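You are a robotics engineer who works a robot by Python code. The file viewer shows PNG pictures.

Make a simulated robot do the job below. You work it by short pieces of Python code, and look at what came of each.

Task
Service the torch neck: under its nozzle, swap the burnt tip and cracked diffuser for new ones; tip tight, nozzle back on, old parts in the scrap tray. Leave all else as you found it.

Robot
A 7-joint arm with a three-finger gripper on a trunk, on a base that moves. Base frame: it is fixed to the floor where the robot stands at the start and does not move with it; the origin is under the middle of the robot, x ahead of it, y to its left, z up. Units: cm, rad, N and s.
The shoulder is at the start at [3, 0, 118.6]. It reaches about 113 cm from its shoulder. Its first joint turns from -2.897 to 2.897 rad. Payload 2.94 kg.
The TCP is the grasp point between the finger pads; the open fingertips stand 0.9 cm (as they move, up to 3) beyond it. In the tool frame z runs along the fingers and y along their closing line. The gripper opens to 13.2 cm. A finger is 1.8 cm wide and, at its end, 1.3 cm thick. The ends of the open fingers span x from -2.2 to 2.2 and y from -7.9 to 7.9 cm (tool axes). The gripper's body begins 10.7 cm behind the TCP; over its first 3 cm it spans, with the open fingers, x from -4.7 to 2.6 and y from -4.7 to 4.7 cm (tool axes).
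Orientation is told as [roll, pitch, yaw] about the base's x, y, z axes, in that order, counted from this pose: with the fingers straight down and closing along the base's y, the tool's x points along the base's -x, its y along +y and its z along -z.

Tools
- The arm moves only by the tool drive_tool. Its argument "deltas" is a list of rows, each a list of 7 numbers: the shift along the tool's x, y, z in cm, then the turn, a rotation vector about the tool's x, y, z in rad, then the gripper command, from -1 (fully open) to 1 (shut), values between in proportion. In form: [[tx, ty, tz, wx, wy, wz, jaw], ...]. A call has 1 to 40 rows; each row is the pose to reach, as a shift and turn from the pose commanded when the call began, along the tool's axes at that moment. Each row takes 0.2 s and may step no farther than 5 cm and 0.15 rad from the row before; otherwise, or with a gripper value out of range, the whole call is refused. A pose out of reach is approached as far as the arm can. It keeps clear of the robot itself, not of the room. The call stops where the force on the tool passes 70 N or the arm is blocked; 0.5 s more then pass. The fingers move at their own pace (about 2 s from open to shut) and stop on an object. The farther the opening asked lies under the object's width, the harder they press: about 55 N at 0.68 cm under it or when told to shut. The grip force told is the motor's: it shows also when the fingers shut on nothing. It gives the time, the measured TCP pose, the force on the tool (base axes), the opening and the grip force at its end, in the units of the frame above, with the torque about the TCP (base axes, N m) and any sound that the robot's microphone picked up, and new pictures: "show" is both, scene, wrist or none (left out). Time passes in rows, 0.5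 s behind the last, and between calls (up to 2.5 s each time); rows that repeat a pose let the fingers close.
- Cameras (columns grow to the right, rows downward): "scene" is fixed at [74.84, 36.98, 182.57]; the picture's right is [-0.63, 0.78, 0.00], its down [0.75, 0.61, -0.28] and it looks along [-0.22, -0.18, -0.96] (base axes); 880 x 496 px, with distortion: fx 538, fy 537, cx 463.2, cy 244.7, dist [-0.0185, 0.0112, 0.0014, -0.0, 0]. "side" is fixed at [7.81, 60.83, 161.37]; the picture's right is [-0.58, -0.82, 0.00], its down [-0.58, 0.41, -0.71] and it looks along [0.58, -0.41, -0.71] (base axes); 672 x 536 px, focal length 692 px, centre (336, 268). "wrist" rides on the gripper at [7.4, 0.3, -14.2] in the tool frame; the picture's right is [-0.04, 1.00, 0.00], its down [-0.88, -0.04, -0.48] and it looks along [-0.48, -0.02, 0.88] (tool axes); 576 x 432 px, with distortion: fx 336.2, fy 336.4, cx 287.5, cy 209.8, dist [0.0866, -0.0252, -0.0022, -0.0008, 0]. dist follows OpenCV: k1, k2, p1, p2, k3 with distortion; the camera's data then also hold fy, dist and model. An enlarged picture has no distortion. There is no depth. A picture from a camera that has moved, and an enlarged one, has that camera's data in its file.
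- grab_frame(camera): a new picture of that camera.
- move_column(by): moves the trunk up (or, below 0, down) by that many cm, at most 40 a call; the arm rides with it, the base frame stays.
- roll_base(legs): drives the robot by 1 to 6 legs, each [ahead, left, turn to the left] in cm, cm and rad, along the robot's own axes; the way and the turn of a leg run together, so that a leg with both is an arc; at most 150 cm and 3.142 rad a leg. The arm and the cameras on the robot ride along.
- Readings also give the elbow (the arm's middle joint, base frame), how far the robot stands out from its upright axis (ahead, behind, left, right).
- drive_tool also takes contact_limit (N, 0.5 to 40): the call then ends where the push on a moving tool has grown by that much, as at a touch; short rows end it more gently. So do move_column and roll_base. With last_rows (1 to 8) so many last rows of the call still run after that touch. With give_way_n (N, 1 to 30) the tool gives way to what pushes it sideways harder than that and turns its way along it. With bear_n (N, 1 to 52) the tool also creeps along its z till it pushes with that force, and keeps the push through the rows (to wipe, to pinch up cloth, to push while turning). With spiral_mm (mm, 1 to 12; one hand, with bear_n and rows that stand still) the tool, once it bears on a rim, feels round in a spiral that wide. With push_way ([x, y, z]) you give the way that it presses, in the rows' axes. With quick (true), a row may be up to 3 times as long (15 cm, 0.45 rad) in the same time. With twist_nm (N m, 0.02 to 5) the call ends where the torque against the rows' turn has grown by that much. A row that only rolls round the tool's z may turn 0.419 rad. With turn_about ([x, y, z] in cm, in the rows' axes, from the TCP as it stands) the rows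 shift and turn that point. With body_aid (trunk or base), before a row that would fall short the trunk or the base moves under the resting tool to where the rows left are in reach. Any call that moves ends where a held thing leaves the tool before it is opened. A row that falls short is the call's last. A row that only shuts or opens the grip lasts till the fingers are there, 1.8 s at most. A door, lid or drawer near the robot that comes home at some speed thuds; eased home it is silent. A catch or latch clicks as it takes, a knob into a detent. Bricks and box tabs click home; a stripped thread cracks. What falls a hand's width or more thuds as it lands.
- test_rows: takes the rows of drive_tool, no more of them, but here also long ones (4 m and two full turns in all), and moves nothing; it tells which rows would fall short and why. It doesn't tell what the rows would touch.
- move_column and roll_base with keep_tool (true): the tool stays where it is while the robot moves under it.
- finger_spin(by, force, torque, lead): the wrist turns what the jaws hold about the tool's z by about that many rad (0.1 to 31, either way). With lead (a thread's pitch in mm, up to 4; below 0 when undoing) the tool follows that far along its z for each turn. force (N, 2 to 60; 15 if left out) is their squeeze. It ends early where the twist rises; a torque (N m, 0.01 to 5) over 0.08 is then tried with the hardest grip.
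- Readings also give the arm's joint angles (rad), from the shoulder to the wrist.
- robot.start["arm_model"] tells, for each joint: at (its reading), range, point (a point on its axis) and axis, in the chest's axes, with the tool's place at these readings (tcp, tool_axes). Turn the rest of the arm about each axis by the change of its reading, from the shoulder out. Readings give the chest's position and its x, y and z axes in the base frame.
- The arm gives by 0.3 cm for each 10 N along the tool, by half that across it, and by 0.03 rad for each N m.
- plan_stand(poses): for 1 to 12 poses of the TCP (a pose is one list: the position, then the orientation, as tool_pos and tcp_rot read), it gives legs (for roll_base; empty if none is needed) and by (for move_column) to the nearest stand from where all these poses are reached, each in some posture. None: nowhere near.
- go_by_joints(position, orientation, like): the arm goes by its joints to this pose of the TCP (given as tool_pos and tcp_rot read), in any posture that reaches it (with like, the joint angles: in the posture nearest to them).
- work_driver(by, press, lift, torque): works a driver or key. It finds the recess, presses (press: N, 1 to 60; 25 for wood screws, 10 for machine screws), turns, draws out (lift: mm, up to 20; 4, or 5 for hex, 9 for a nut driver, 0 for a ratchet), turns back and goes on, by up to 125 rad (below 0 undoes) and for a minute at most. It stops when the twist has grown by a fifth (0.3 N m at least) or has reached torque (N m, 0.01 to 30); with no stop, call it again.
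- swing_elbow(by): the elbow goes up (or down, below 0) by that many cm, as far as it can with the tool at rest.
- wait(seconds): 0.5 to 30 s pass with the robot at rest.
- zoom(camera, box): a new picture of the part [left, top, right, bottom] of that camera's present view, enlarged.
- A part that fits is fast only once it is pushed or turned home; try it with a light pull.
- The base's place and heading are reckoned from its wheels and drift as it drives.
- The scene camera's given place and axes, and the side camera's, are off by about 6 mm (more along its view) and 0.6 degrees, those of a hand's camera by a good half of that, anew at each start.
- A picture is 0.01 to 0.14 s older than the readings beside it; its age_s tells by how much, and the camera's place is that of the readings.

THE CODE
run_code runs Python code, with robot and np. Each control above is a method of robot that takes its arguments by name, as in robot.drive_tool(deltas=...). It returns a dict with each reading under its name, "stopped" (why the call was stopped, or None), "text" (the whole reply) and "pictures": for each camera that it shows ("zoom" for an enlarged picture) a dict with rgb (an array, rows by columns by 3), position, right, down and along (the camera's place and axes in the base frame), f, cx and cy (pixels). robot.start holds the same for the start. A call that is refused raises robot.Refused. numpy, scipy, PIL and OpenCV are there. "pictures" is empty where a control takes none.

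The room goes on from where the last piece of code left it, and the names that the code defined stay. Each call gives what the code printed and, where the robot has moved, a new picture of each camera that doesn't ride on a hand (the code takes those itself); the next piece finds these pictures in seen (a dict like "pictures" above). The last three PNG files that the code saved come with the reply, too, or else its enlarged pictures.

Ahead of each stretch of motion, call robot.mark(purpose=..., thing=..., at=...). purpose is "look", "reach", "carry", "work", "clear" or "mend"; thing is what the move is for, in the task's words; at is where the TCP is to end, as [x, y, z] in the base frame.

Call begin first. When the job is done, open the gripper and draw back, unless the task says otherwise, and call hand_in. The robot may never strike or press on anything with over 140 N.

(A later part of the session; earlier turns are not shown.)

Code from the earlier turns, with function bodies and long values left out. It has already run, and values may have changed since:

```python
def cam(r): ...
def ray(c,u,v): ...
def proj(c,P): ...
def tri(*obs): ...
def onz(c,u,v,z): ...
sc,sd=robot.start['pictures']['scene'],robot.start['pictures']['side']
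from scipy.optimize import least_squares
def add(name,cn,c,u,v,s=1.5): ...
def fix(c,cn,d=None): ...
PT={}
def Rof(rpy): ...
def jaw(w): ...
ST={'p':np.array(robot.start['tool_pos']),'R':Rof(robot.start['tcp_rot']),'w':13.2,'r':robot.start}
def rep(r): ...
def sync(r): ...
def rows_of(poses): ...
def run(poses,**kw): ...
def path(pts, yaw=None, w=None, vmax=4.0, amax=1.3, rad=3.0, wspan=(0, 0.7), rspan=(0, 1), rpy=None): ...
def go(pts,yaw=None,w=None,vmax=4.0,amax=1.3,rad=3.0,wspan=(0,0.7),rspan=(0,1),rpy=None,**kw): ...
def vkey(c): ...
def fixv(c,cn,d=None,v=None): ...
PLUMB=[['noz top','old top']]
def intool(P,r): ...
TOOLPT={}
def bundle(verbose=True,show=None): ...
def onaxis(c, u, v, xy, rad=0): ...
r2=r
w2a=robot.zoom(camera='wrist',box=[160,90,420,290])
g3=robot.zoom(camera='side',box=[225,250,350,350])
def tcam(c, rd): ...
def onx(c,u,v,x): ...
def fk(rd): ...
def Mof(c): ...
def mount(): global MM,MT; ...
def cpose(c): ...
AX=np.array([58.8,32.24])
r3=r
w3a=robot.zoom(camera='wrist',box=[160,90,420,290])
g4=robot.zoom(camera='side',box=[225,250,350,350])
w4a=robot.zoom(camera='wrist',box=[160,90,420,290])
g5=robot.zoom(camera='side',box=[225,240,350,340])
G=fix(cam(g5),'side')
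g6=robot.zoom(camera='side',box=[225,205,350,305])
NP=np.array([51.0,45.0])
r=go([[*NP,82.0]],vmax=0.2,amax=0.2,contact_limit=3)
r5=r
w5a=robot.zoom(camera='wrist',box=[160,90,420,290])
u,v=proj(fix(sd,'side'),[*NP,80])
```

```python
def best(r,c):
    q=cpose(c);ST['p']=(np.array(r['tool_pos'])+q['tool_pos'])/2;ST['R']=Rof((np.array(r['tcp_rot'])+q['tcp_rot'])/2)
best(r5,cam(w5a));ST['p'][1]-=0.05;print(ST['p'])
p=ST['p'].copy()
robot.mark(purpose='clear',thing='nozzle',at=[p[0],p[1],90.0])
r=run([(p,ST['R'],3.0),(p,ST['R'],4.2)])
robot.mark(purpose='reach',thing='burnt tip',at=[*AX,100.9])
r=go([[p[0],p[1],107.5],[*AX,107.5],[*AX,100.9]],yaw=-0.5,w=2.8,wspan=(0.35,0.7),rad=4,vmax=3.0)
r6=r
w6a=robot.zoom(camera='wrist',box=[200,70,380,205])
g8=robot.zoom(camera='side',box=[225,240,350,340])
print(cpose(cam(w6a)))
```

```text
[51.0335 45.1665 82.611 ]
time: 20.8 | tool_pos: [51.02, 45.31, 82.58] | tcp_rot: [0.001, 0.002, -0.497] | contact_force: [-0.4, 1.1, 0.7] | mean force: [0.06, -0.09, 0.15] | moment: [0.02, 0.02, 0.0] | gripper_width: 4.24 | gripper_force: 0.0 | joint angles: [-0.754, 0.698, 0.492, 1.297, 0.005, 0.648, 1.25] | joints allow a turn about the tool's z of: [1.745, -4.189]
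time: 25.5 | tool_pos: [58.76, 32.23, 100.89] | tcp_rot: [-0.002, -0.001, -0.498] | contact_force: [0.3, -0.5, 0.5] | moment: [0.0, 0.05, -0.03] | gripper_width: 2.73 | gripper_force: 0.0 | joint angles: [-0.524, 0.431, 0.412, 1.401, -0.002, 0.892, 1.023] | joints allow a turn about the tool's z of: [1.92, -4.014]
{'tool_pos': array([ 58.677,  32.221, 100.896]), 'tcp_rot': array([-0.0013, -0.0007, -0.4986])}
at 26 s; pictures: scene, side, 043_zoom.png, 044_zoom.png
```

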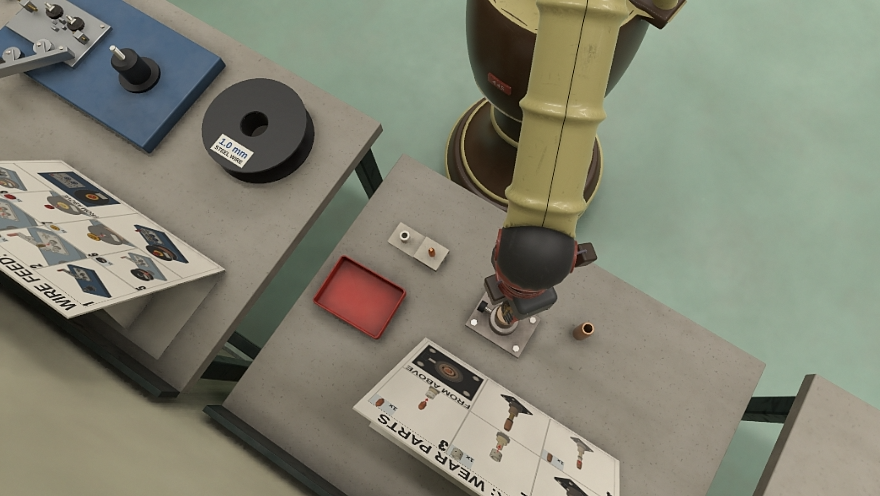

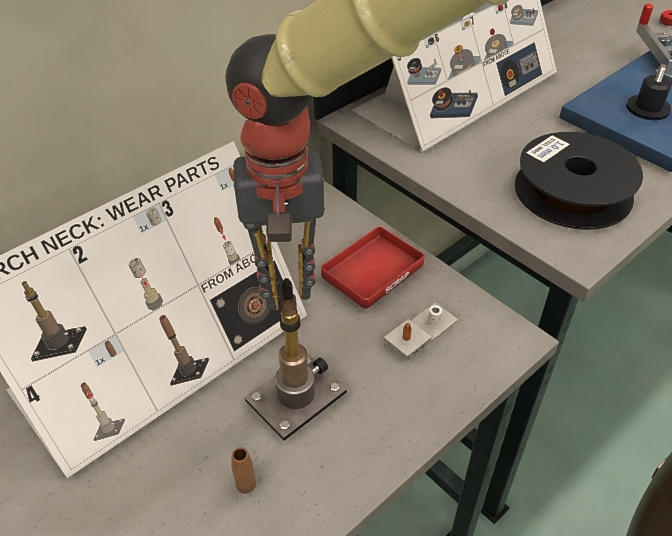

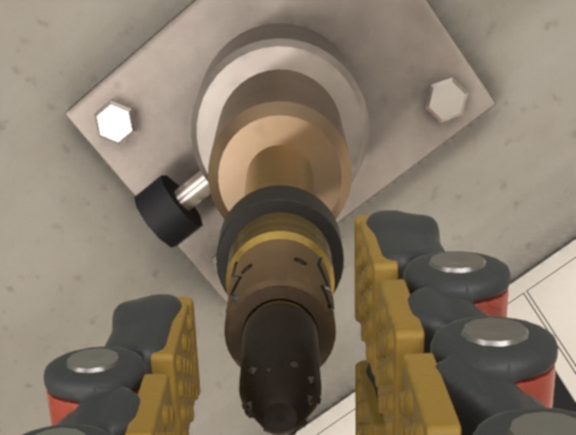

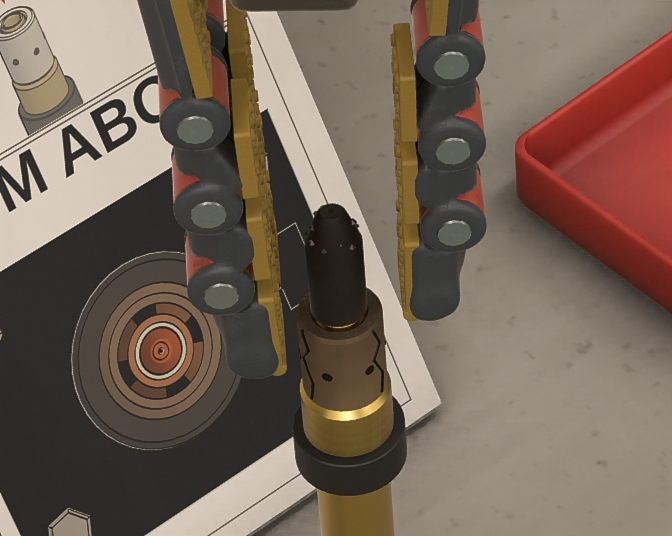

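```python
def locate(r,c,pts,side=None,fing=None,quiet=False):
    # true tool pose from known points in the wrist picture; fing: [(x_tool,(wrist uv),(side uv))]
    q=cpose(c);t=tcam(c,q)
    p0=(np.array(r['tool_pos'])+q['tool_pos'])/2;e0=(np.array(r['tcp_rot'])+q['tcp_rot'])/2
    F=[(onx(t,*a,x),b) for x,a,b in (fing or [])]
    def res(x):
        R=Rof(e0+x[3:]);p=p0+x[:3]
        o=[x/[.06,.06,.06,.0012,.0012,.0012]]
        for n,uv in pts.items(): o.append((proj(t,R.T@(PT[n]-p))-uv)/1.0)
        for Pt,b in F: o.append((proj(fix(side,'side'),p+R@Pt)-b)/2.0)
        return np.concatenate(o)
    s=least_squares(res,np.zeros(6),x_scale=[.06]*3+[.001]*3)
    if not quiet: print('pose',np.round(p0+s.x[:3],3),np.round(e0+s.x[3:],4),'res',np.round(s.fun,1),[f[0] for f in F])
    return {'tool_pos':p0+s.x[:3],'tcp_rot':e0+s.x[3:]}
L2=locate(r2,cam(w2a),{'bolt a':(160,43.5),'bolt c':(398.5,27),'plate a':(125.5,38),'plate c':(433,30),'noz top':(277.5,285),'old top':(278,279)},cam(g3),[(2.18,(356,102),(265,379)),(.88,(202,159),(425,321))])
L3=locate(r3,cam(w3a),{'bolt a':(162,47.5),'bolt c':(400,31.5),'plate a':(127.5,42),'plate c':(434.5,34.5),'noz top':(281.5,289),'old top':(281.5,283)},cam(g4),[(2.18,(332,102),(293,378)),(.88,(227,158),(402,324))])
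L6=locate(r6,cam(w6a),{'bolt a':(114.5,122.5),'bolt c':(447,100),'plate a':(66,115),'plate c':(494.5,104),'old top':(280.5,417)},cam(g8),[(2.18,(356,215),(286,375)),(.88,(192,297),(405,319))])
print(intool(PT['old top'],L6),intool(PT['old top'],L3))
```

```text
pose [58.935 32.201 98.709] [ 0.0019  0.0002 -0.4973] res [-0.6  0.1 -0.8 -0.6  0.6  0.  -0.6  0.2  0.4  0.3 -0.6 -0.4 -0.  -0.5  0.3  1.2  0.   0.2 -0.3 -2.1  0.  -1.5] [array([2.18, 1.91, 3.01]), array([ 0.88, -1.9 ,  3.01])]
pose [58.772 32.213 98.808] [ 0.0017  0.0036 -0.4985] res [ 0.1 -1.2 -0.1 -0.8  0.2  0.3 -0.2  0.6 -0.1  0.  -0.1  0.1 -0.7 -0.8  0.1  0.9  0.2 -0.1 -0.4 -0.7 -0.1 -0.7] [array([2.18, 1.34, 3.08]), array([ 0.88, -1.28,  3.02])]
pose [ 58.69   32.222 100.869] [-0.0018 -0.0001 -0.498 ] res [-0.5 -0.1 -0.4 -0.2  0.6  0.2  0.1  0.4 -0.4  0.   0.6 -0.4 -0.4 -0.8  0.1  0.4 -0.1 -0.5 -0.2  0.1] [array([2.18, 1.4 , 3.1 ]), array([ 0.88, -1.39,  3.05])]
[-0.08  0.07  0.29] [-0.    0.04 -1.77]
at 26 s; pictures: none, as the robot has not moved
```

```python
sync(L6)
robot.mark(purpose='reach',thing='burnt tip',at=[*AX,100.8])
p=np.array([58.79,32.23,100.8])
r=run([(p,Rof([0,0,-0.498]),2.0)])
robot.mark(purpose='work',thing='burnt tip',at=[*AX,101.0])
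r=robot.finger_spin(by=-6.3,force=20,torque=1.0,lead=-1.25);rep(r);r7=r
w7a=robot.zoom(camera='wrist',box=[200,80,380,215])
g9=robot.zoom(camera='side',box=[225,240,350,340])
print(cpose(cam(w7a)))
```

```text
time: 26.6 | tool_pos: [58.78, 32.24, 100.81] | tcp_rot: [-0.003, 0.0, -0.499] | contact_force: [-1.2, 0.9, 0.1] | moment: [0.01, -0.02, -0.01] | gripper_width: 2.05 | gripper_force: 0.6 | joint angles: [-0.524, 0.436, 0.412, 1.398, -0.002, 0.892, 1.023] | joints allow a turn about the tool's z of: [1.92, -4.014]
time: 39.9 | tool_pos: [58.91, 32.44, 100.93] | tcp_rot: [0.006, -0.003, 2.661] | contact_force: [0.0, 0.4, 0.0] | mean force: [0.13, -0.23, -1.69] | moment: [-0.02, -0.03, 0.0] | gripper_width: 1.69 | gripper_force: 0.1 | joint angles: [-0.524, 0.428, 0.433, 1.374, -0.002, 0.908, -2.136] | fingers rolled: -6.301 | strokes: 3
{'tool_pos': array([ 58.912,  32.306, 100.93 ]), 'tcp_rot': array([ 0.0044, -0.0016,  2.6596])}
at 40 s; pictures: scene, side, 048_zoom.png, 049_zoom.png
```

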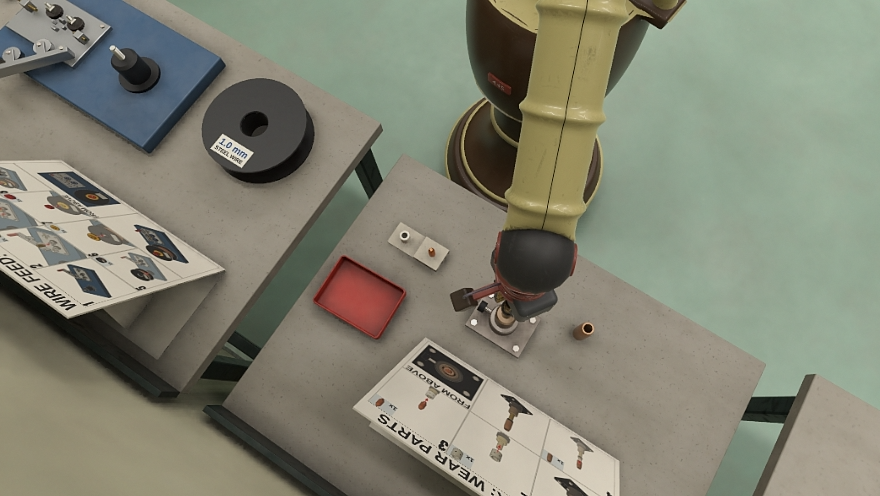

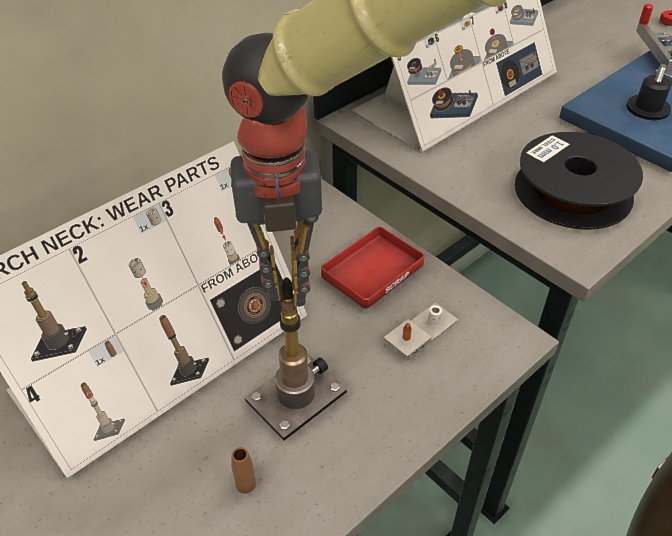

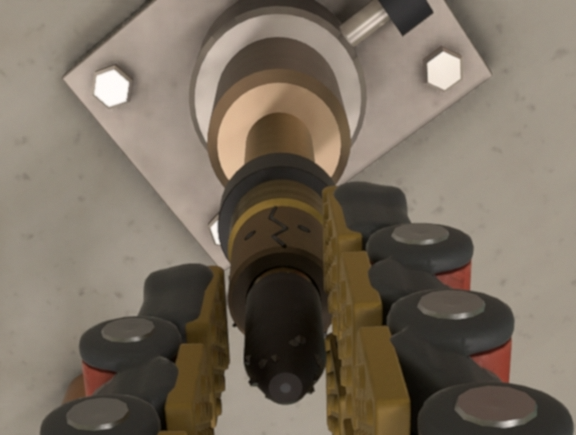

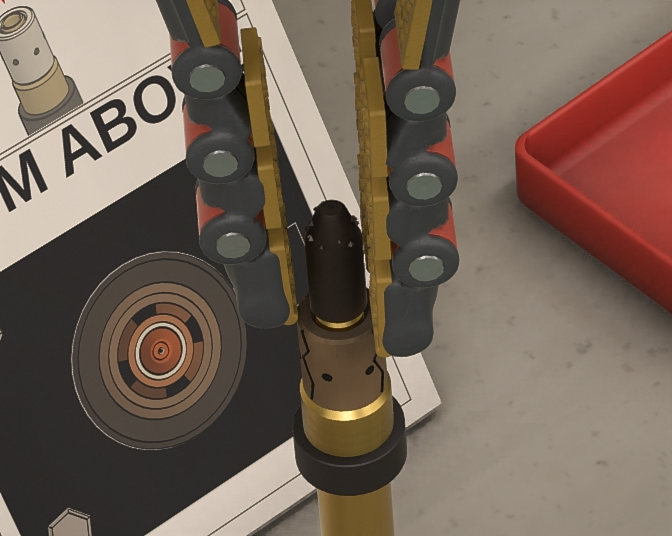

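```python
W=cam(w7a)
for k,(u,v) in {'bolt c':(112,87),'bolt a':(444,69),'plate c':(64,77.5),'plate a':(492,73),'old top2':(286,387)}.items(): add(k,'wrist',W,u,v,1)
add('old top2','side',cam(g9),330.5,207,1.5)
add('f7','wrist',W,323,187,2);TOOLPT['f7']=(cpose(W),W,[2.18,.85,3.05],[.06,.08,.1])
add('th7','wrist',W,223,267,2);TOOLPT['th7']=(cpose(W),W,[0.88,-.85,3.05],[.05,.08,.1])
W=cam(w6a)
for k,(u,v) in {'bolt a':(114.5,122.5),'bolt c':(447,100),'plate a':(66,115),'plate c':(494.5,104),'old top':(280.5,417)}.items(): add(k,'wrist',W,u,v,1)
add('f8','wrist',W,356,215,2);add('f8','side',cam(g8),286,375,2);TOOLPT['f8']=(cpose(W),W,[2.18,1.38,3.05],[.06,.05,.1])
add('th8','wrist',W,192,297,2);add('th8','side',cam(g8),405,319,2);TOOLPT['th8']=(cpose(W),W,[0.88,-1.38,3.05],[.05,.05,.1])
PLUMB[0].append('old top2')
bundle(show=['noz top','old top','old top2','tip top','dif top','bolt a','bolt c'])
L7=locate(r7,cam(w7a),{'bolt c':(112,87),'bolt a':(444,69),'plate c':(64,77.5),'plate a':(492,73),'old top2':(286,387)})
print(intool(PT['old top2'],L7))
```

```text
scene [-0.3831 -0.0558  1.6916  0.0014 -0.0099 -0.0059] [0.1521 0.1458 0.1375 0.0015 0.0016 0.0016]
side [ 0.588   0.0413  0.7661 -0.0048 -0.0066  0.0026] [0.1612 0.2323 0.1775 0.0026 0.0018 0.0015]
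wrist [-0.0176  0.2861 -0.0772  0.0062  0.0051 -0.0052] [0.0302 0.0388 0.0632 0.0017 0.0013 0.0017]
[ 41.81  -7.78 131.01] [-0.0245  0.0041  0.0221  0.0026  0.0002  0.0005]
[ 52.29  36.07 115.05] [ 0.0031 -0.0087 -0.0071 -0.0002  0.0006  0.0004]
[ 52.5   36.09 112.88] [ 0.0151 -0.0952  0.0277 -0.0005  0.0004  0.    ]
[ 52.53  36.29 121.92] [ 0.0033  0.0751 -0.0435 -0.0003  0.0011  0.0006]
[ 65.41  28.63 115.08] [ 0.0027  0.017   0.0012  0.0004  0.0002 -0.0001]
bolt a [56.22 27.16 77.18] [0.03 0.04 0.14] [[1.2, 1.3], [0.0, 1.2], [0.5, -0.4], [-0.1, 0.4], [-0.3, 0.3], [0.2, 0.5], [0.2, 0.4]]
bolt c [61.35 37.32 77.18] [0.04 0.04 0.14] [[0.0, 1.4], [0.6, 0.2], [-0.4, 0.3], [0.5, 0.4], [0.1, 0.2], [-0.3, 0.1]]
dif top [58.12  6.45 78.63] [0.05 0.06 0.13] [[0.4, 0.5], [-0.4, -0.2], [0.6, 0.2], [0.1, 0.1]]
noz top [ 58.78  32.22 100.87] [0.03 0.03 0.08] [[-0.0, 1.3], [-0.3, -0.7], [0.5, -0.4], [0.0, 0.4], [-0.1, 1.0]]
old top [ 58.79  32.22 100.58] [0.03 0.03 0.08] [[0.4, 0.2], [0.0, 0.3], [0.2, -0.0], [-0.3, -0.1], [0.0, 0.2]]
old top2 [ 58.79  32.23 100.72] [0.03 0.03 0.07] [[-0.1, -0.0], [0.2, -0.1]]
tip top [57.3  12.88 80.38] [0.04 0.05 0.12] [[0.3, -0.1], [-0.4, 0.2], [0.3, -0.6], [0.1, 0.0]]
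pose [ 58.917  32.331 100.928] [ 0.0046 -0.0021  2.6601] res [ 0.1 -0.7 -0.  -0.5  0.2 -0.1 -0.   0.1  0.2  0.5 -0.4 -0.5 -0.3 -0.3  0.4 -0. ] []
[-0.06  0.15  0.21]
at 40 s; pictures: none, as the robot has not moved
```

```python
AX=np.array([58.79,32.22])
robot.mark(purpose='work',thing='burnt tip',at=[*AX,102.0])
r=robot.finger_spin(by=-31,force=20,torque=1.0,lead=-1.25);rep(r);r8=r
w8a=robot.zoom(camera='wrist',box=[200,80,380,215])
g10=robot.zoom(camera='side',box=[225,240,350,340])
print(cpose(cam(w8a)))
```

```text
time: 101.1 | tool_pos: [58.8, 32.24, 101.27] | tcp_rot: [-0.002, 0.008, -3.091] | contact_force: [0.0, 0.0, 0.3] | mean force: [0.54, -0.43, -0.1] | moment: [0.05, 0.01, 0.0] | gripper_width: 1.8 | gripper_force: 0.1 | joint angles: [-0.525, 0.396, 0.469, 1.365, -0.002, 0.899, -2.667] | fingers rolled: -22.515 | strokes: 8
{'tool_pos': array([ 58.645,  32.324, 101.372]), 'tcp_rot': array([-0.0018,  0.0066, -3.0914])}
at 101 s; pictures: scene, side, 052_zoom.png, 053_zoom.png
```

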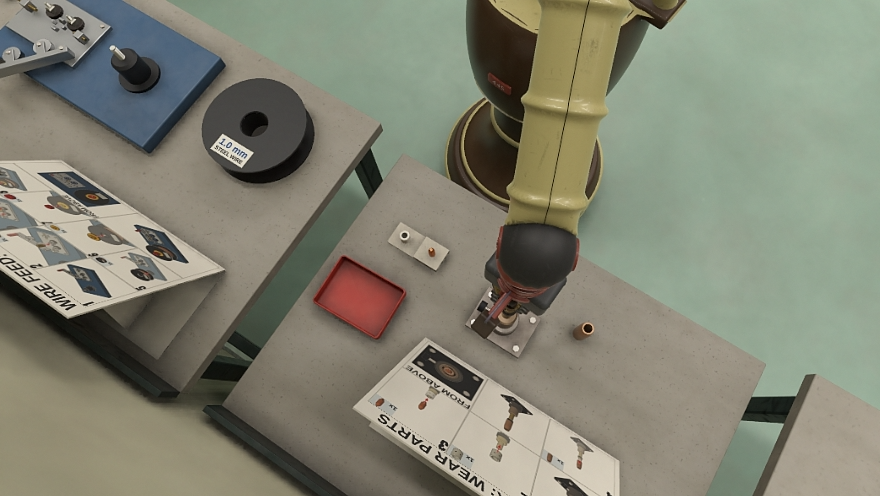

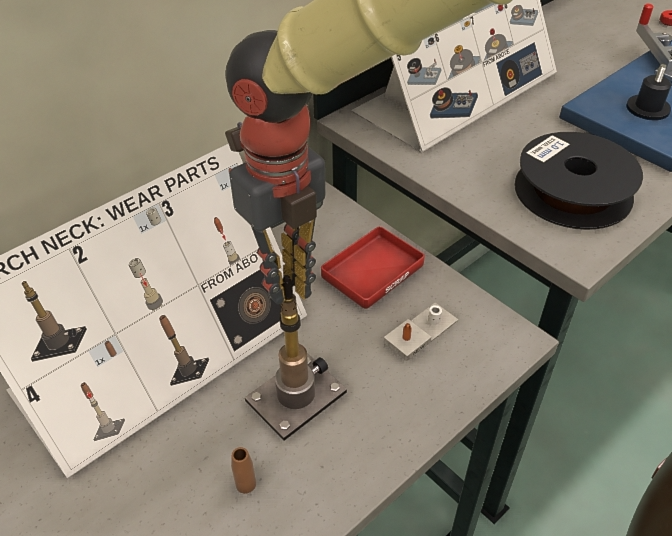

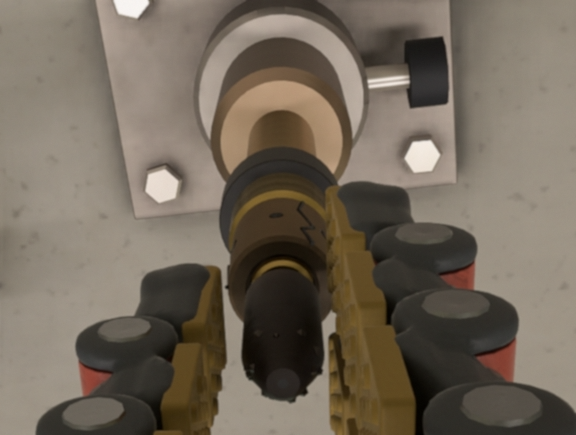

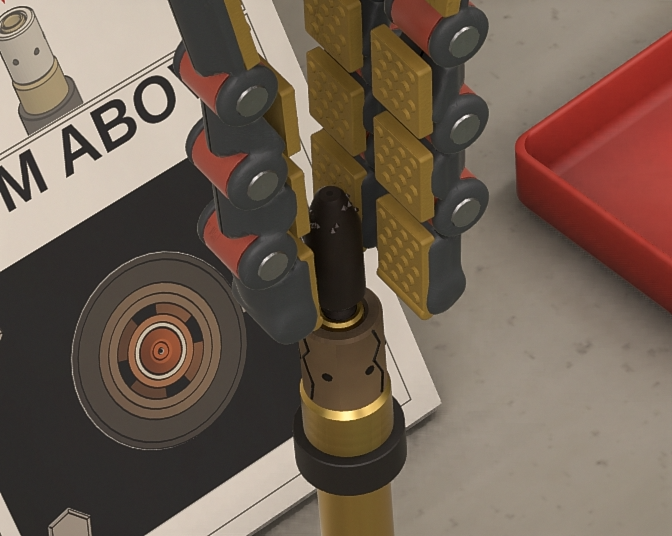

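```python
print(r8['stopped'])
r=robot.finger_spin(by=-22,force=20,torque=1.0,lead=-1.25);rep(r);r9=r
w9a=robot.zoom(camera='wrist',box=[200,80,380,215])
g11=robot.zoom(camera='side',box=[225,240,350,340])
print(cpose(cam(w9a)))
```

```text
None
time: 112.6 | tool_pos: [58.91, 32.38, 101.84] | tcp_rot: [-0.001, 0.002, -3.092] | contact_force: [0.6, -0.3, -0.2] | moment: [-0.05, 0.03, -0.02] | gripper_width: 1.12 | gripper_force: 54.3 | joint angles: [-0.524, 0.396, 0.464, 1.356, 0.0, 0.916, -2.667] | fingers rolled: -3.142 | strokes: 2 | stopped: it has come off its thread and is still held
{'tool_pos': array([ 58.752,  32.279, 101.81 ]), 'tcp_rot': array([-0.0018,  0.0014, -3.0926])}
at 113 s; pictures: scene, side, 056_zoom.png, 057_zoom.png
```

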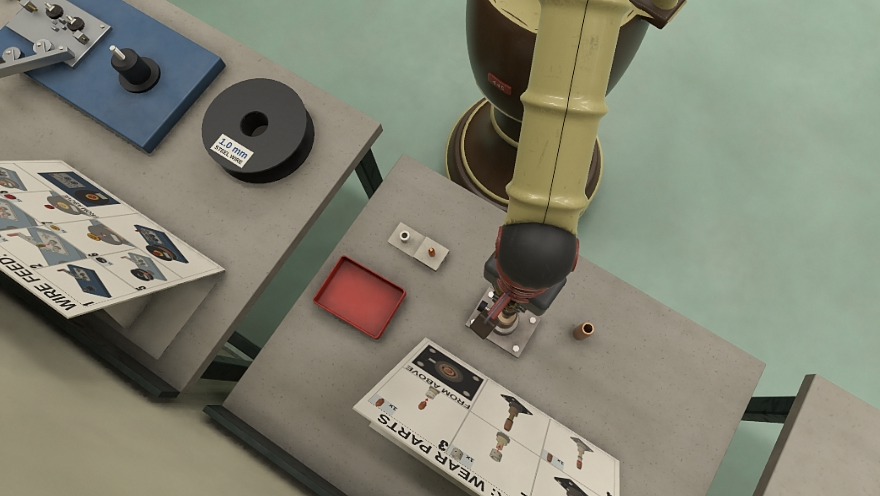

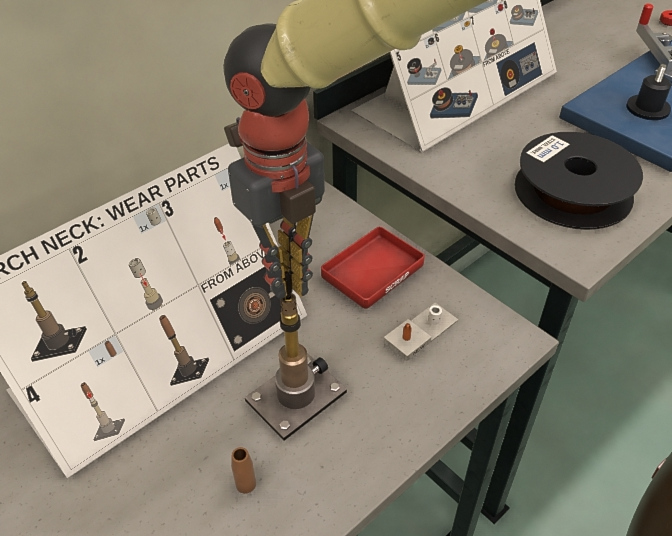

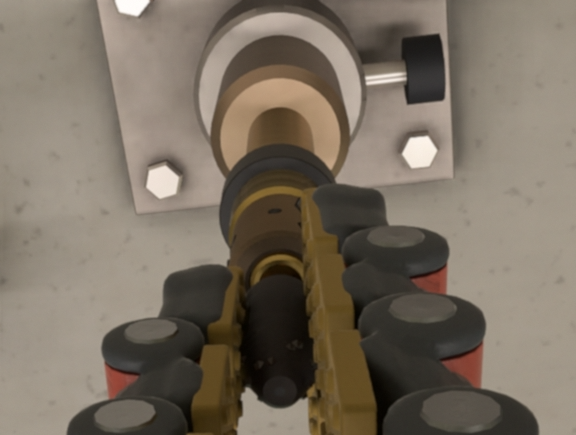

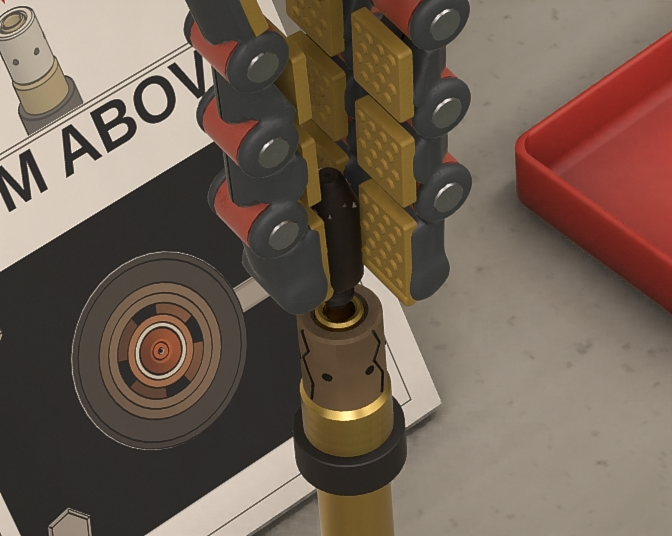

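```python
T=np.array([tri((fix(sc,'scene'),*a),(fix(sd,'side'),*b))[0] for a,b in [((344,256),(425,259)),((406,290),(365,300)),((378,338),(320,266)),((313,301),(380,226))]])
TC=T.mean(0);print(T,TC)
best(r9,cam(w9a));ST['w']=0.0
p=ST['p'].copy();d1=TC[:2]+np.array([-0.4,2.0])
assert 70<d1[0]<76 and 7<d1[1]<12
robot.mark(purpose='carry',thing='burnt tip',at=[*d1,80.3])
r=go([[p[0],p[1],106],[*d1,103],[*d1,81.5]],yaw=1.4,rad=6,vmax=3.5,rspan=(0.06,0.9))
r=go([[*d1,79.9]],vmax=0.3,amax=0.3,contact_limit=2.5)
r10=r
w10=robot.zoom(camera='wrist',box=[100,40,480,325])
u,v=proj(fix(sd,'side'),[*d1,78]);g12=robot.zoom(camera='side',box=[int(u-62),int(v-50),int(u+63),int(v+50)])
n1=robot.zoom(camera='side',box=[235,265,345,355])
```

```text
[[68.85 -0.48 77.29]
 [66.32 14.09 78.49]
 [76.58 16.02 78.84]
 [79.33  1.31 78.14]] [72.77   7.735 78.19 ]
time: 117.9 | tool_pos: [72.45, 9.65, 81.75] | tcp_rot: [-0.003, -0.001, 1.404] | contact_force: [0.0, 0.1, 0.2] | moment: [-0.01, 0.02, 0.01] | gripper_width: 1.12 | gripper_force: 54.8 | joint angles: [-0.138, 0.785, 0.503, 1.117, -0.002, 0.73, -1.265] | joints allow a turn about the tool's z of: [4.189, -1.745]
time: 119.9 | tool_pos: [72.6, 9.71, 80.31] | tcp_rot: [-0.003, -0.001, 1.406] | contact_force: [-0.1, -1.0, 0.3] | moment: [0.01, 0.0, 0.0] | gripper_width: 1.12 | gripper_force: 54.8 | joint angles: [-0.138, 0.808, 0.503, 1.103, -0.002, 0.719, -1.265] | joints allow a turn about the tool's z of: [4.189, -1.745] | stopped in row 7: the force on the tool changed by as much as was asked; the commanded pose now lies on the row's line, as far along as the tool got
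at 120 s; pictures: scene, side, 061_zoom.png, 062_zoom.png, 063_zoom.png
```

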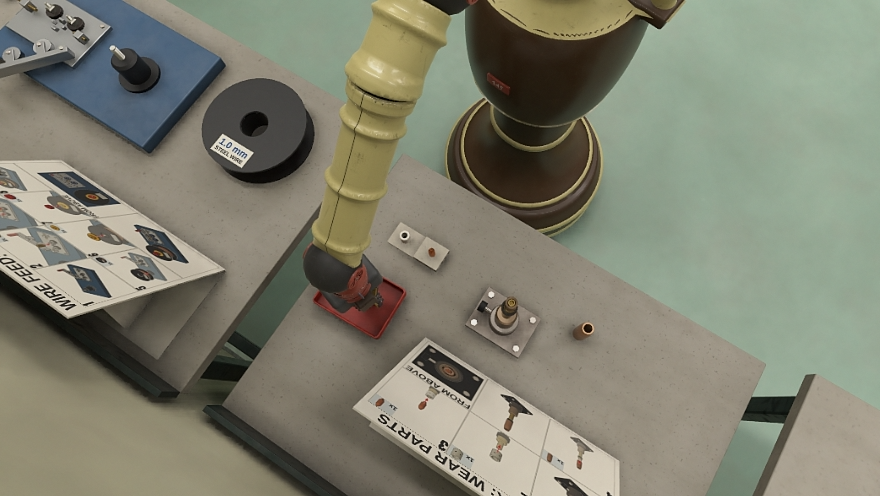

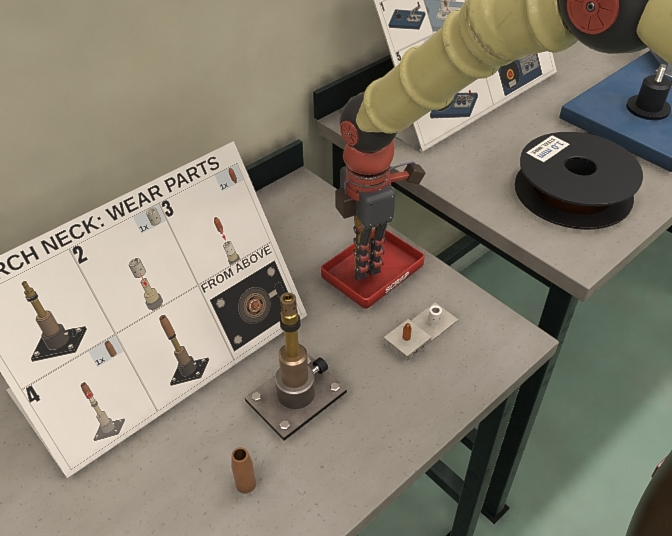

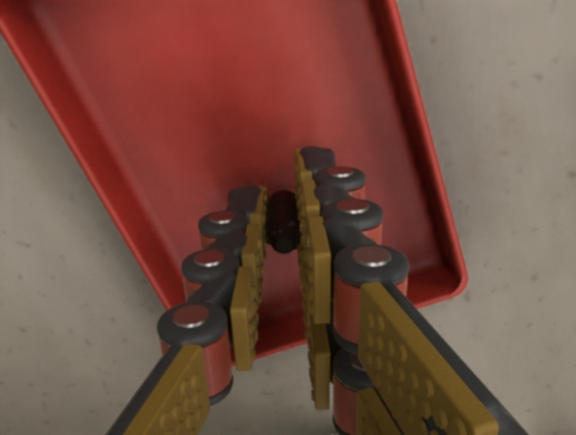

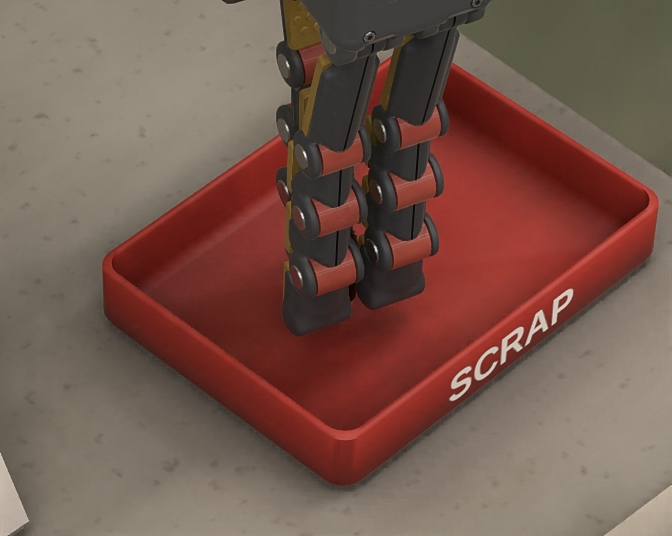

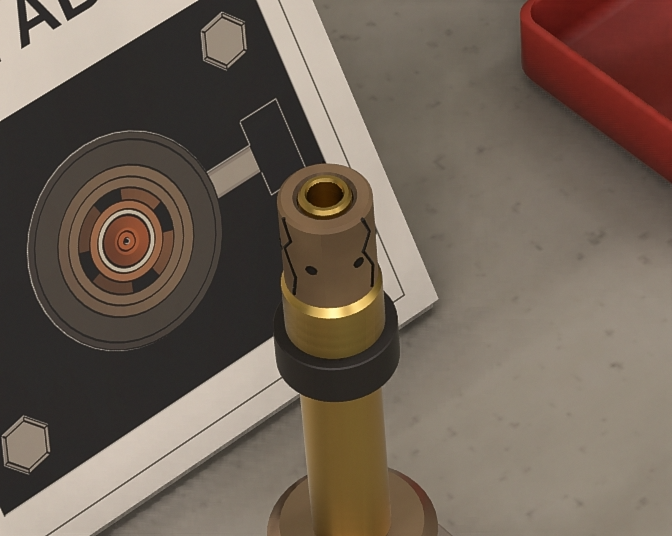

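```python
n2=robot.zoom(camera='scene',box=[470,275,610,355])
best(r10,cam(w10));p=ST['p'].copy()
robot.mark(purpose='clear',thing='burnt tip',at=[p[0],p[1],86.0])
r=run([(p,ST['R'],3.3)])
robot.mark(purpose='reach',thing='cracked diffuser',at=[*AX,98.4])
r=go([[p[0],p[1],104.5],[*AX,105.5],[*AX,101.3]],yaw=-0.5,rad=5,vmax=3.5,rspan=(0.12,0.88))
r11=r
w11=robot.zoom(camera='wrist',box=[200,70,380,205])
g13=robot.zoom(camera='side',box=[225,240,350,340])
print(cpose(cam(w11)))
```

```text
time: 120.6 | tool_pos: [72.55, 9.67, 80.32] | tcp_rot: [-0.003, 0.001, 1.406] | contact_force: [0.3, 0.7, 0.3] | mean force: [0.12, 0.05, -0.06] | moment: [0.02, -0.01, 0.0] | gripper_width: 3.26 | gripper_force: 0.0 | joint angles: [-0.138, 0.808, 0.503, 1.103, -0.002, 0.719, -1.264] | joints allow a turn about the tool's z of: [4.189, -1.745]
time: 126.7 | tool_pos: [58.85, 32.35, 101.26] | tcp_rot: [-0.002, 0.0, -0.5] | contact_force: [-1.4, 0.4, 1.0] | moment: [-0.01, -0.01, 0.02] | gripper_width: 3.26 | gripper_force: 0.0 | joint angles: [-0.524, 0.401, 0.469, 1.354, -0.002, 0.911, 1.026] | joints allow a turn about the tool's z of: [1.92, -4.014]
{'tool_pos': array([ 58.836,  32.254, 101.244]), 'tcp_rot': array([-0.0021, -0.0004, -0.5017])}
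at 127 s; pictures: scene, side, 065_zoom.png, 068_zoom.png, 069_zoom.png
```

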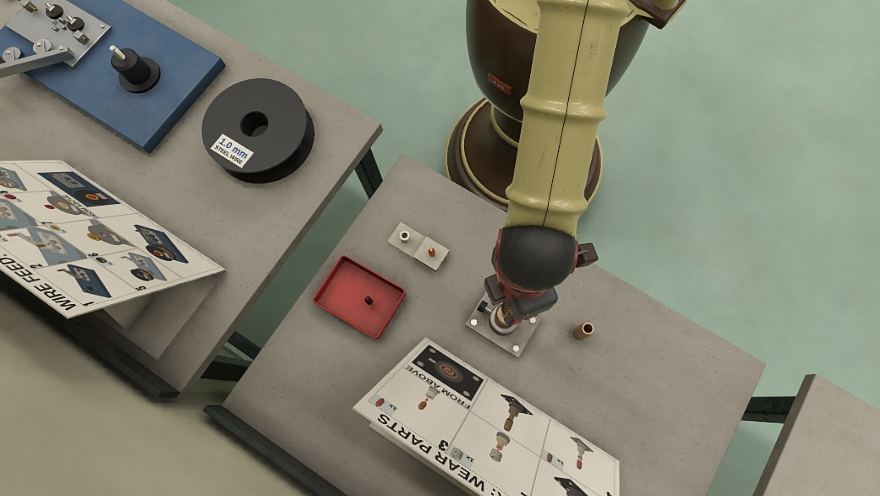

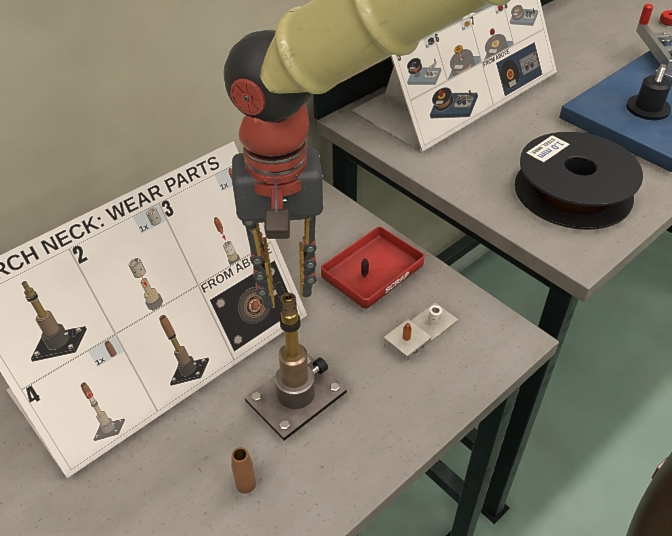

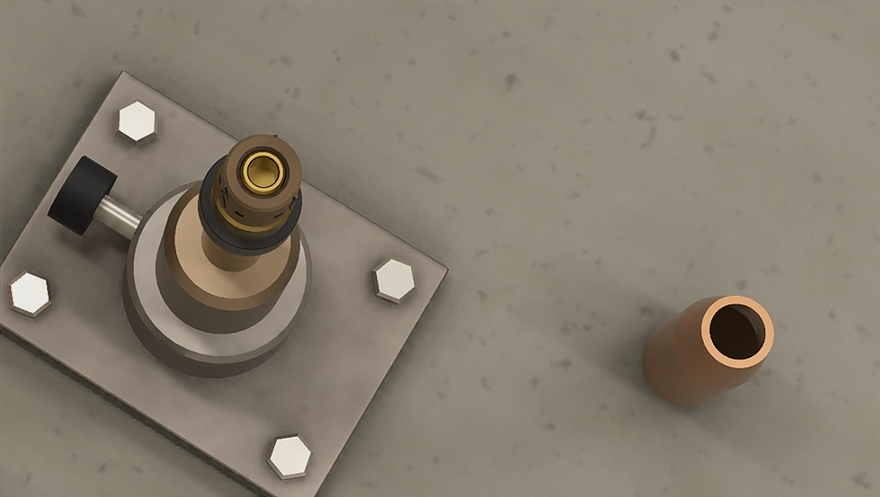

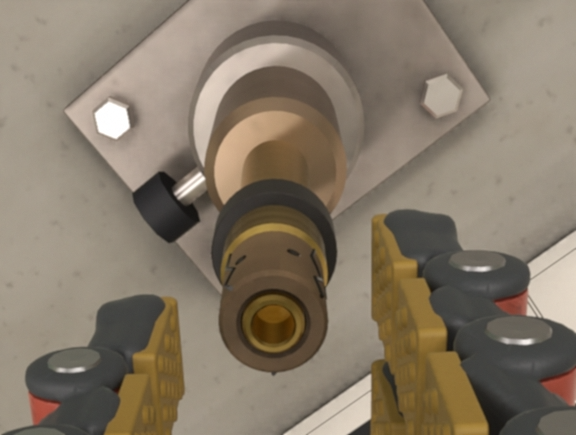

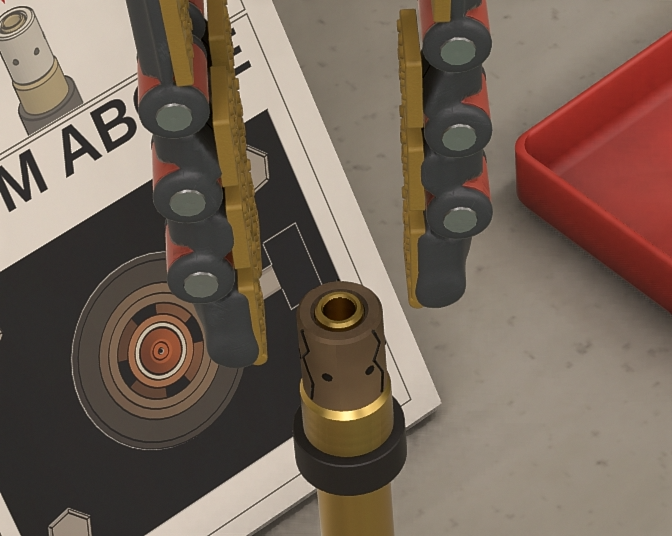

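```python
W=cam(w11)
pts={'bolt a':(113,119),'bolt c':(442,95.5),'plate a':(64.5,111),'plate c':(489.5,99),'post':(273.5,324.5)}
for k,(u,v) in pts.items(): add(k,'wrist',W,u,v,1)
add('post','side',cam(g13),339.5,307.5,1);add('post','side',cam(n1),324.5,192.5,1);add('post','scene',cam(n2),263.5,172,1)
PLUMB[0].append('post')
bundle(show=['post','old top','tip top','dif top'])
L11=locate(r11,W,pts,cam(g13),[(2.18,(373,215),(267,363)),(.88,(176,297),(409,306))])
AX=(PT['post'][:2]+PT['old top'][:2])/2;print(AX,intool(PT['post'],L11))
sync(L11)
robot.mark(purpose='reach',thing='cracked diffuser',at=[*AX,98.4])
P=path([[*AX,98.4]],yaw=-0.5,w=2.9,vmax=1.2,amax=0.6)
P+=[(P[-1][0],P[-1][1],1.65)]*3
r=run(P);r12=r
w12=robot.zoom(camera='wrist',box=[200,85,380,220])
g14=robot.zoom(camera='side',box=[225,240,350,340])
print(cpose(cam(w12)))
```

```text
scene [-0.3997 -0.0782  1.7046  0.0012 -0.0098 -0.0058] [0.1383 0.1337 0.1353 0.0014 0.0015 0.0016]
side [ 0.5779  0.0464  0.7778 -0.0047 -0.0065  0.0027] [0.1575 0.2313 0.1744 0.0026 0.0017 0.0015]
wrist [-0.0163  0.2882 -0.0768  0.0063  0.0051 -0.0052] [0.029  0.0377 0.0631 0.0016 0.0013 0.0017]
[ 41.81  -7.78 131.01] [-0.0239  0.0042  0.0227  0.0026  0.      0.0004]
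[ 52.29  36.07 115.05] [ 0.0051 -0.0146 -0.006  -0.0003  0.0004  0.0003]
[ 52.47  36.13 115.4 ] [-0.0066  0.0121 -0.0018  0.0003  0.0007  0.0004]
[ 52.5   36.09 112.88] [ 0.0175 -0.1018  0.0283 -0.0006  0.0002 -0.0001]
[ 52.53  36.29 121.92] [ 0.0053  0.0693 -0.0432 -0.0004  0.0009  0.0005]
[ 65.41  28.63 115.08] [ 0.0026  0.0146  0.0007  0.0003  0.0003 -0.0002]
dif top [58.12  6.45 78.64] [0.05 0.06 0.12] [[0.4, 0.5], [-0.4, -0.2], [0.6, 0.2], [0.1, 0.1]]
old top [ 58.79  32.22 100.58] [0.03 0.03 0.07] [[0.4, 0.2], [0.1, 0.2], [0.3, 0.2], [-0.3, -0.1], [-0.0, 0.3]]
post [58.8  32.22 97.37] [0.03 0.03 0.07] [[0.1, -0.0], [-0.4, -0.1], [0.1, 0.2], [-0.2, -0.4]]
tip top [57.3  12.88 80.39] [0.04 0.05 0.12] [[0.3, -0.1], [-0.3, 0.2], [0.3, -0.6], [0.1, 0.0]]
pose [ 58.826  32.274 101.239] [-0.0024 -0.     -0.5008] res [-0.3 -0.5 -0.2 -0.3  0.2  0.  -0.3 -0.1  0.1  0.   0.1 -0.  -0.1 -0.2 -0.2  0.4 -0.3 -0.8  0.6  0.1] [array([2.18, 1.67, 3.07]), array([ 0.88, -1.67,  3.08])]
[58.79163135 32.21849013] [-0.   -0.05  3.87]
time: 129.7 | tool_pos: [58.75, 32.28, 98.5] | tcp_rot: [-0.001, -0.001, -0.506] | contact_force: [0.2, -0.4, 0.2] | mean force: [-0.21, -0.21, -0.27] | moment: [0.0, 0.02, 0.0] | gripper_width: 1.88 | gripper_force: 13.8 | joint angles: [-0.524, 0.424, 0.49, 1.358, -0.002, 0.864, 1.03] | joints allow a turn about the tool's z of: [1.92, -4.014]
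{'tool_pos': array([58.75 , 32.138, 98.517]), 'tcp_rot': array([-0.0022,  0.0005, -0.508 ])}
at 130 s; pictures: scene, side, 072_zoom.png, 073_zoom.png
```

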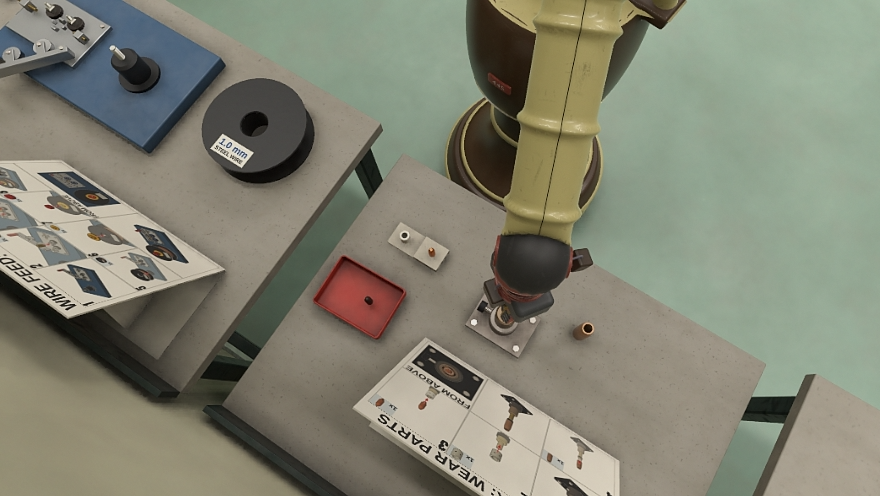

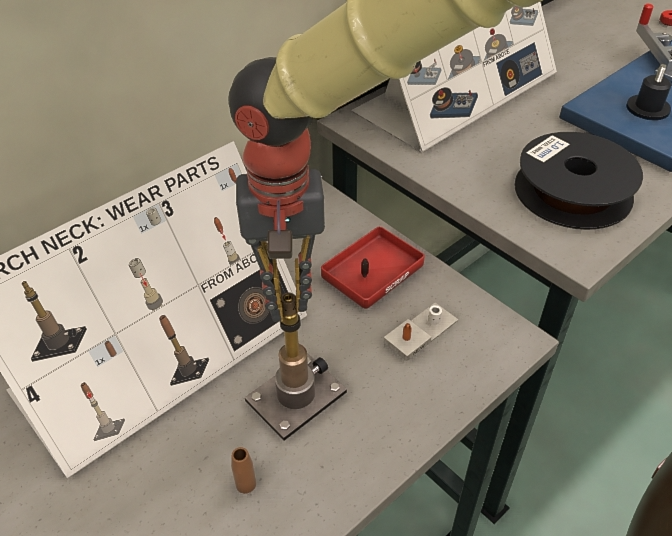

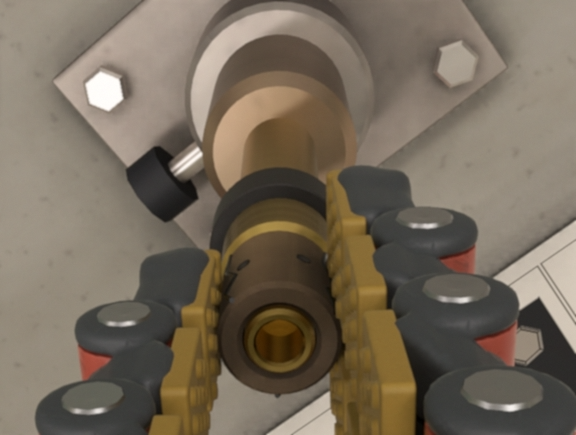

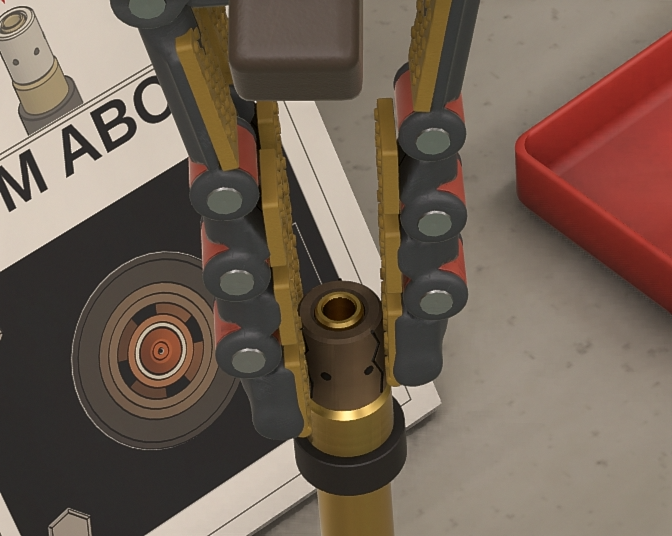

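```python
d2=np.array([73.2,4.8])
robot.mark(purpose='carry',thing='cracked diffuser',at=[*d2,79.7])
r=go([[*AX,102.0]],vmax=0.6,amax=0.4,contact_limit=8)
if not r['stopped'] and r['gripper_width']>1.75:
    r=go([[*AX,104.5],[*d2,102],[*d2,80.7]],rad=6,vmax=3.5)
    r=go([[*d2,79.3]],vmax=0.3,amax=0.3,contact_limit=2.5)
r13=r
w13=robot.zoom(camera='wrist',box=[100,40,480,325])
n3=robot.zoom(camera='side',box=[235,265,345,355])
n4=robot.zoom(camera='scene',box=[370,210,470,280])
```

```text
time: 132.1 | tool_pos: [58.87, 32.21, 102.09] | tcp_rot: [0.004, 0.005, -0.506] | contact_force: [0.1, 0.2, -0.8] | moment: [0.02, 0.01, 0.02] | gripper_width: 1.88 | gripper_force: 14.4 | joint angles: [-0.52, 0.391, 0.464, 1.358, 0.009, 0.922, 1.021] | joints allow a turn about the tool's z of: [1.92, -4.014]
time: 137.1 | tool_pos: [72.99, 4.8, 80.56] | tcp_rot: [0.001, 0.002, -0.507] | contact_force: [0.7, -0.3, 0.3] | moment: [0.0, -0.01, -0.01] | gripper_width: 1.88 | gripper_force: 14.1 | joint angles: [-0.066, 0.806, 0.501, 1.101, 0.002, 0.728, 0.571] | joints allow a turn about the tool's z of: [2.443, -3.491]
time: 138.8 | tool_pos: [73.14, 4.68, 80.07] | tcp_rot: [0.001, 0.0, -0.507] | contact_force: [0.2, 0.0, 0.8] | moment: [-0.03, -0.04, -0.01] | gripper_width: 1.88 | gripper_force: 13.8 | joint angles: [-0.066, 0.819, 0.503, 1.094, 0.002, 0.721, 0.571] | joints allow a turn about the tool's z of: [2.443, -3.491] | stopped in row 6: the force on the tool changed by as much as was asked; the commanded pose now lies on the row's line, as far along as the tool got
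at 139 s; pictures: scene, side, 078_zoom.png, 079_zoom.png, 080_zoom.png
```

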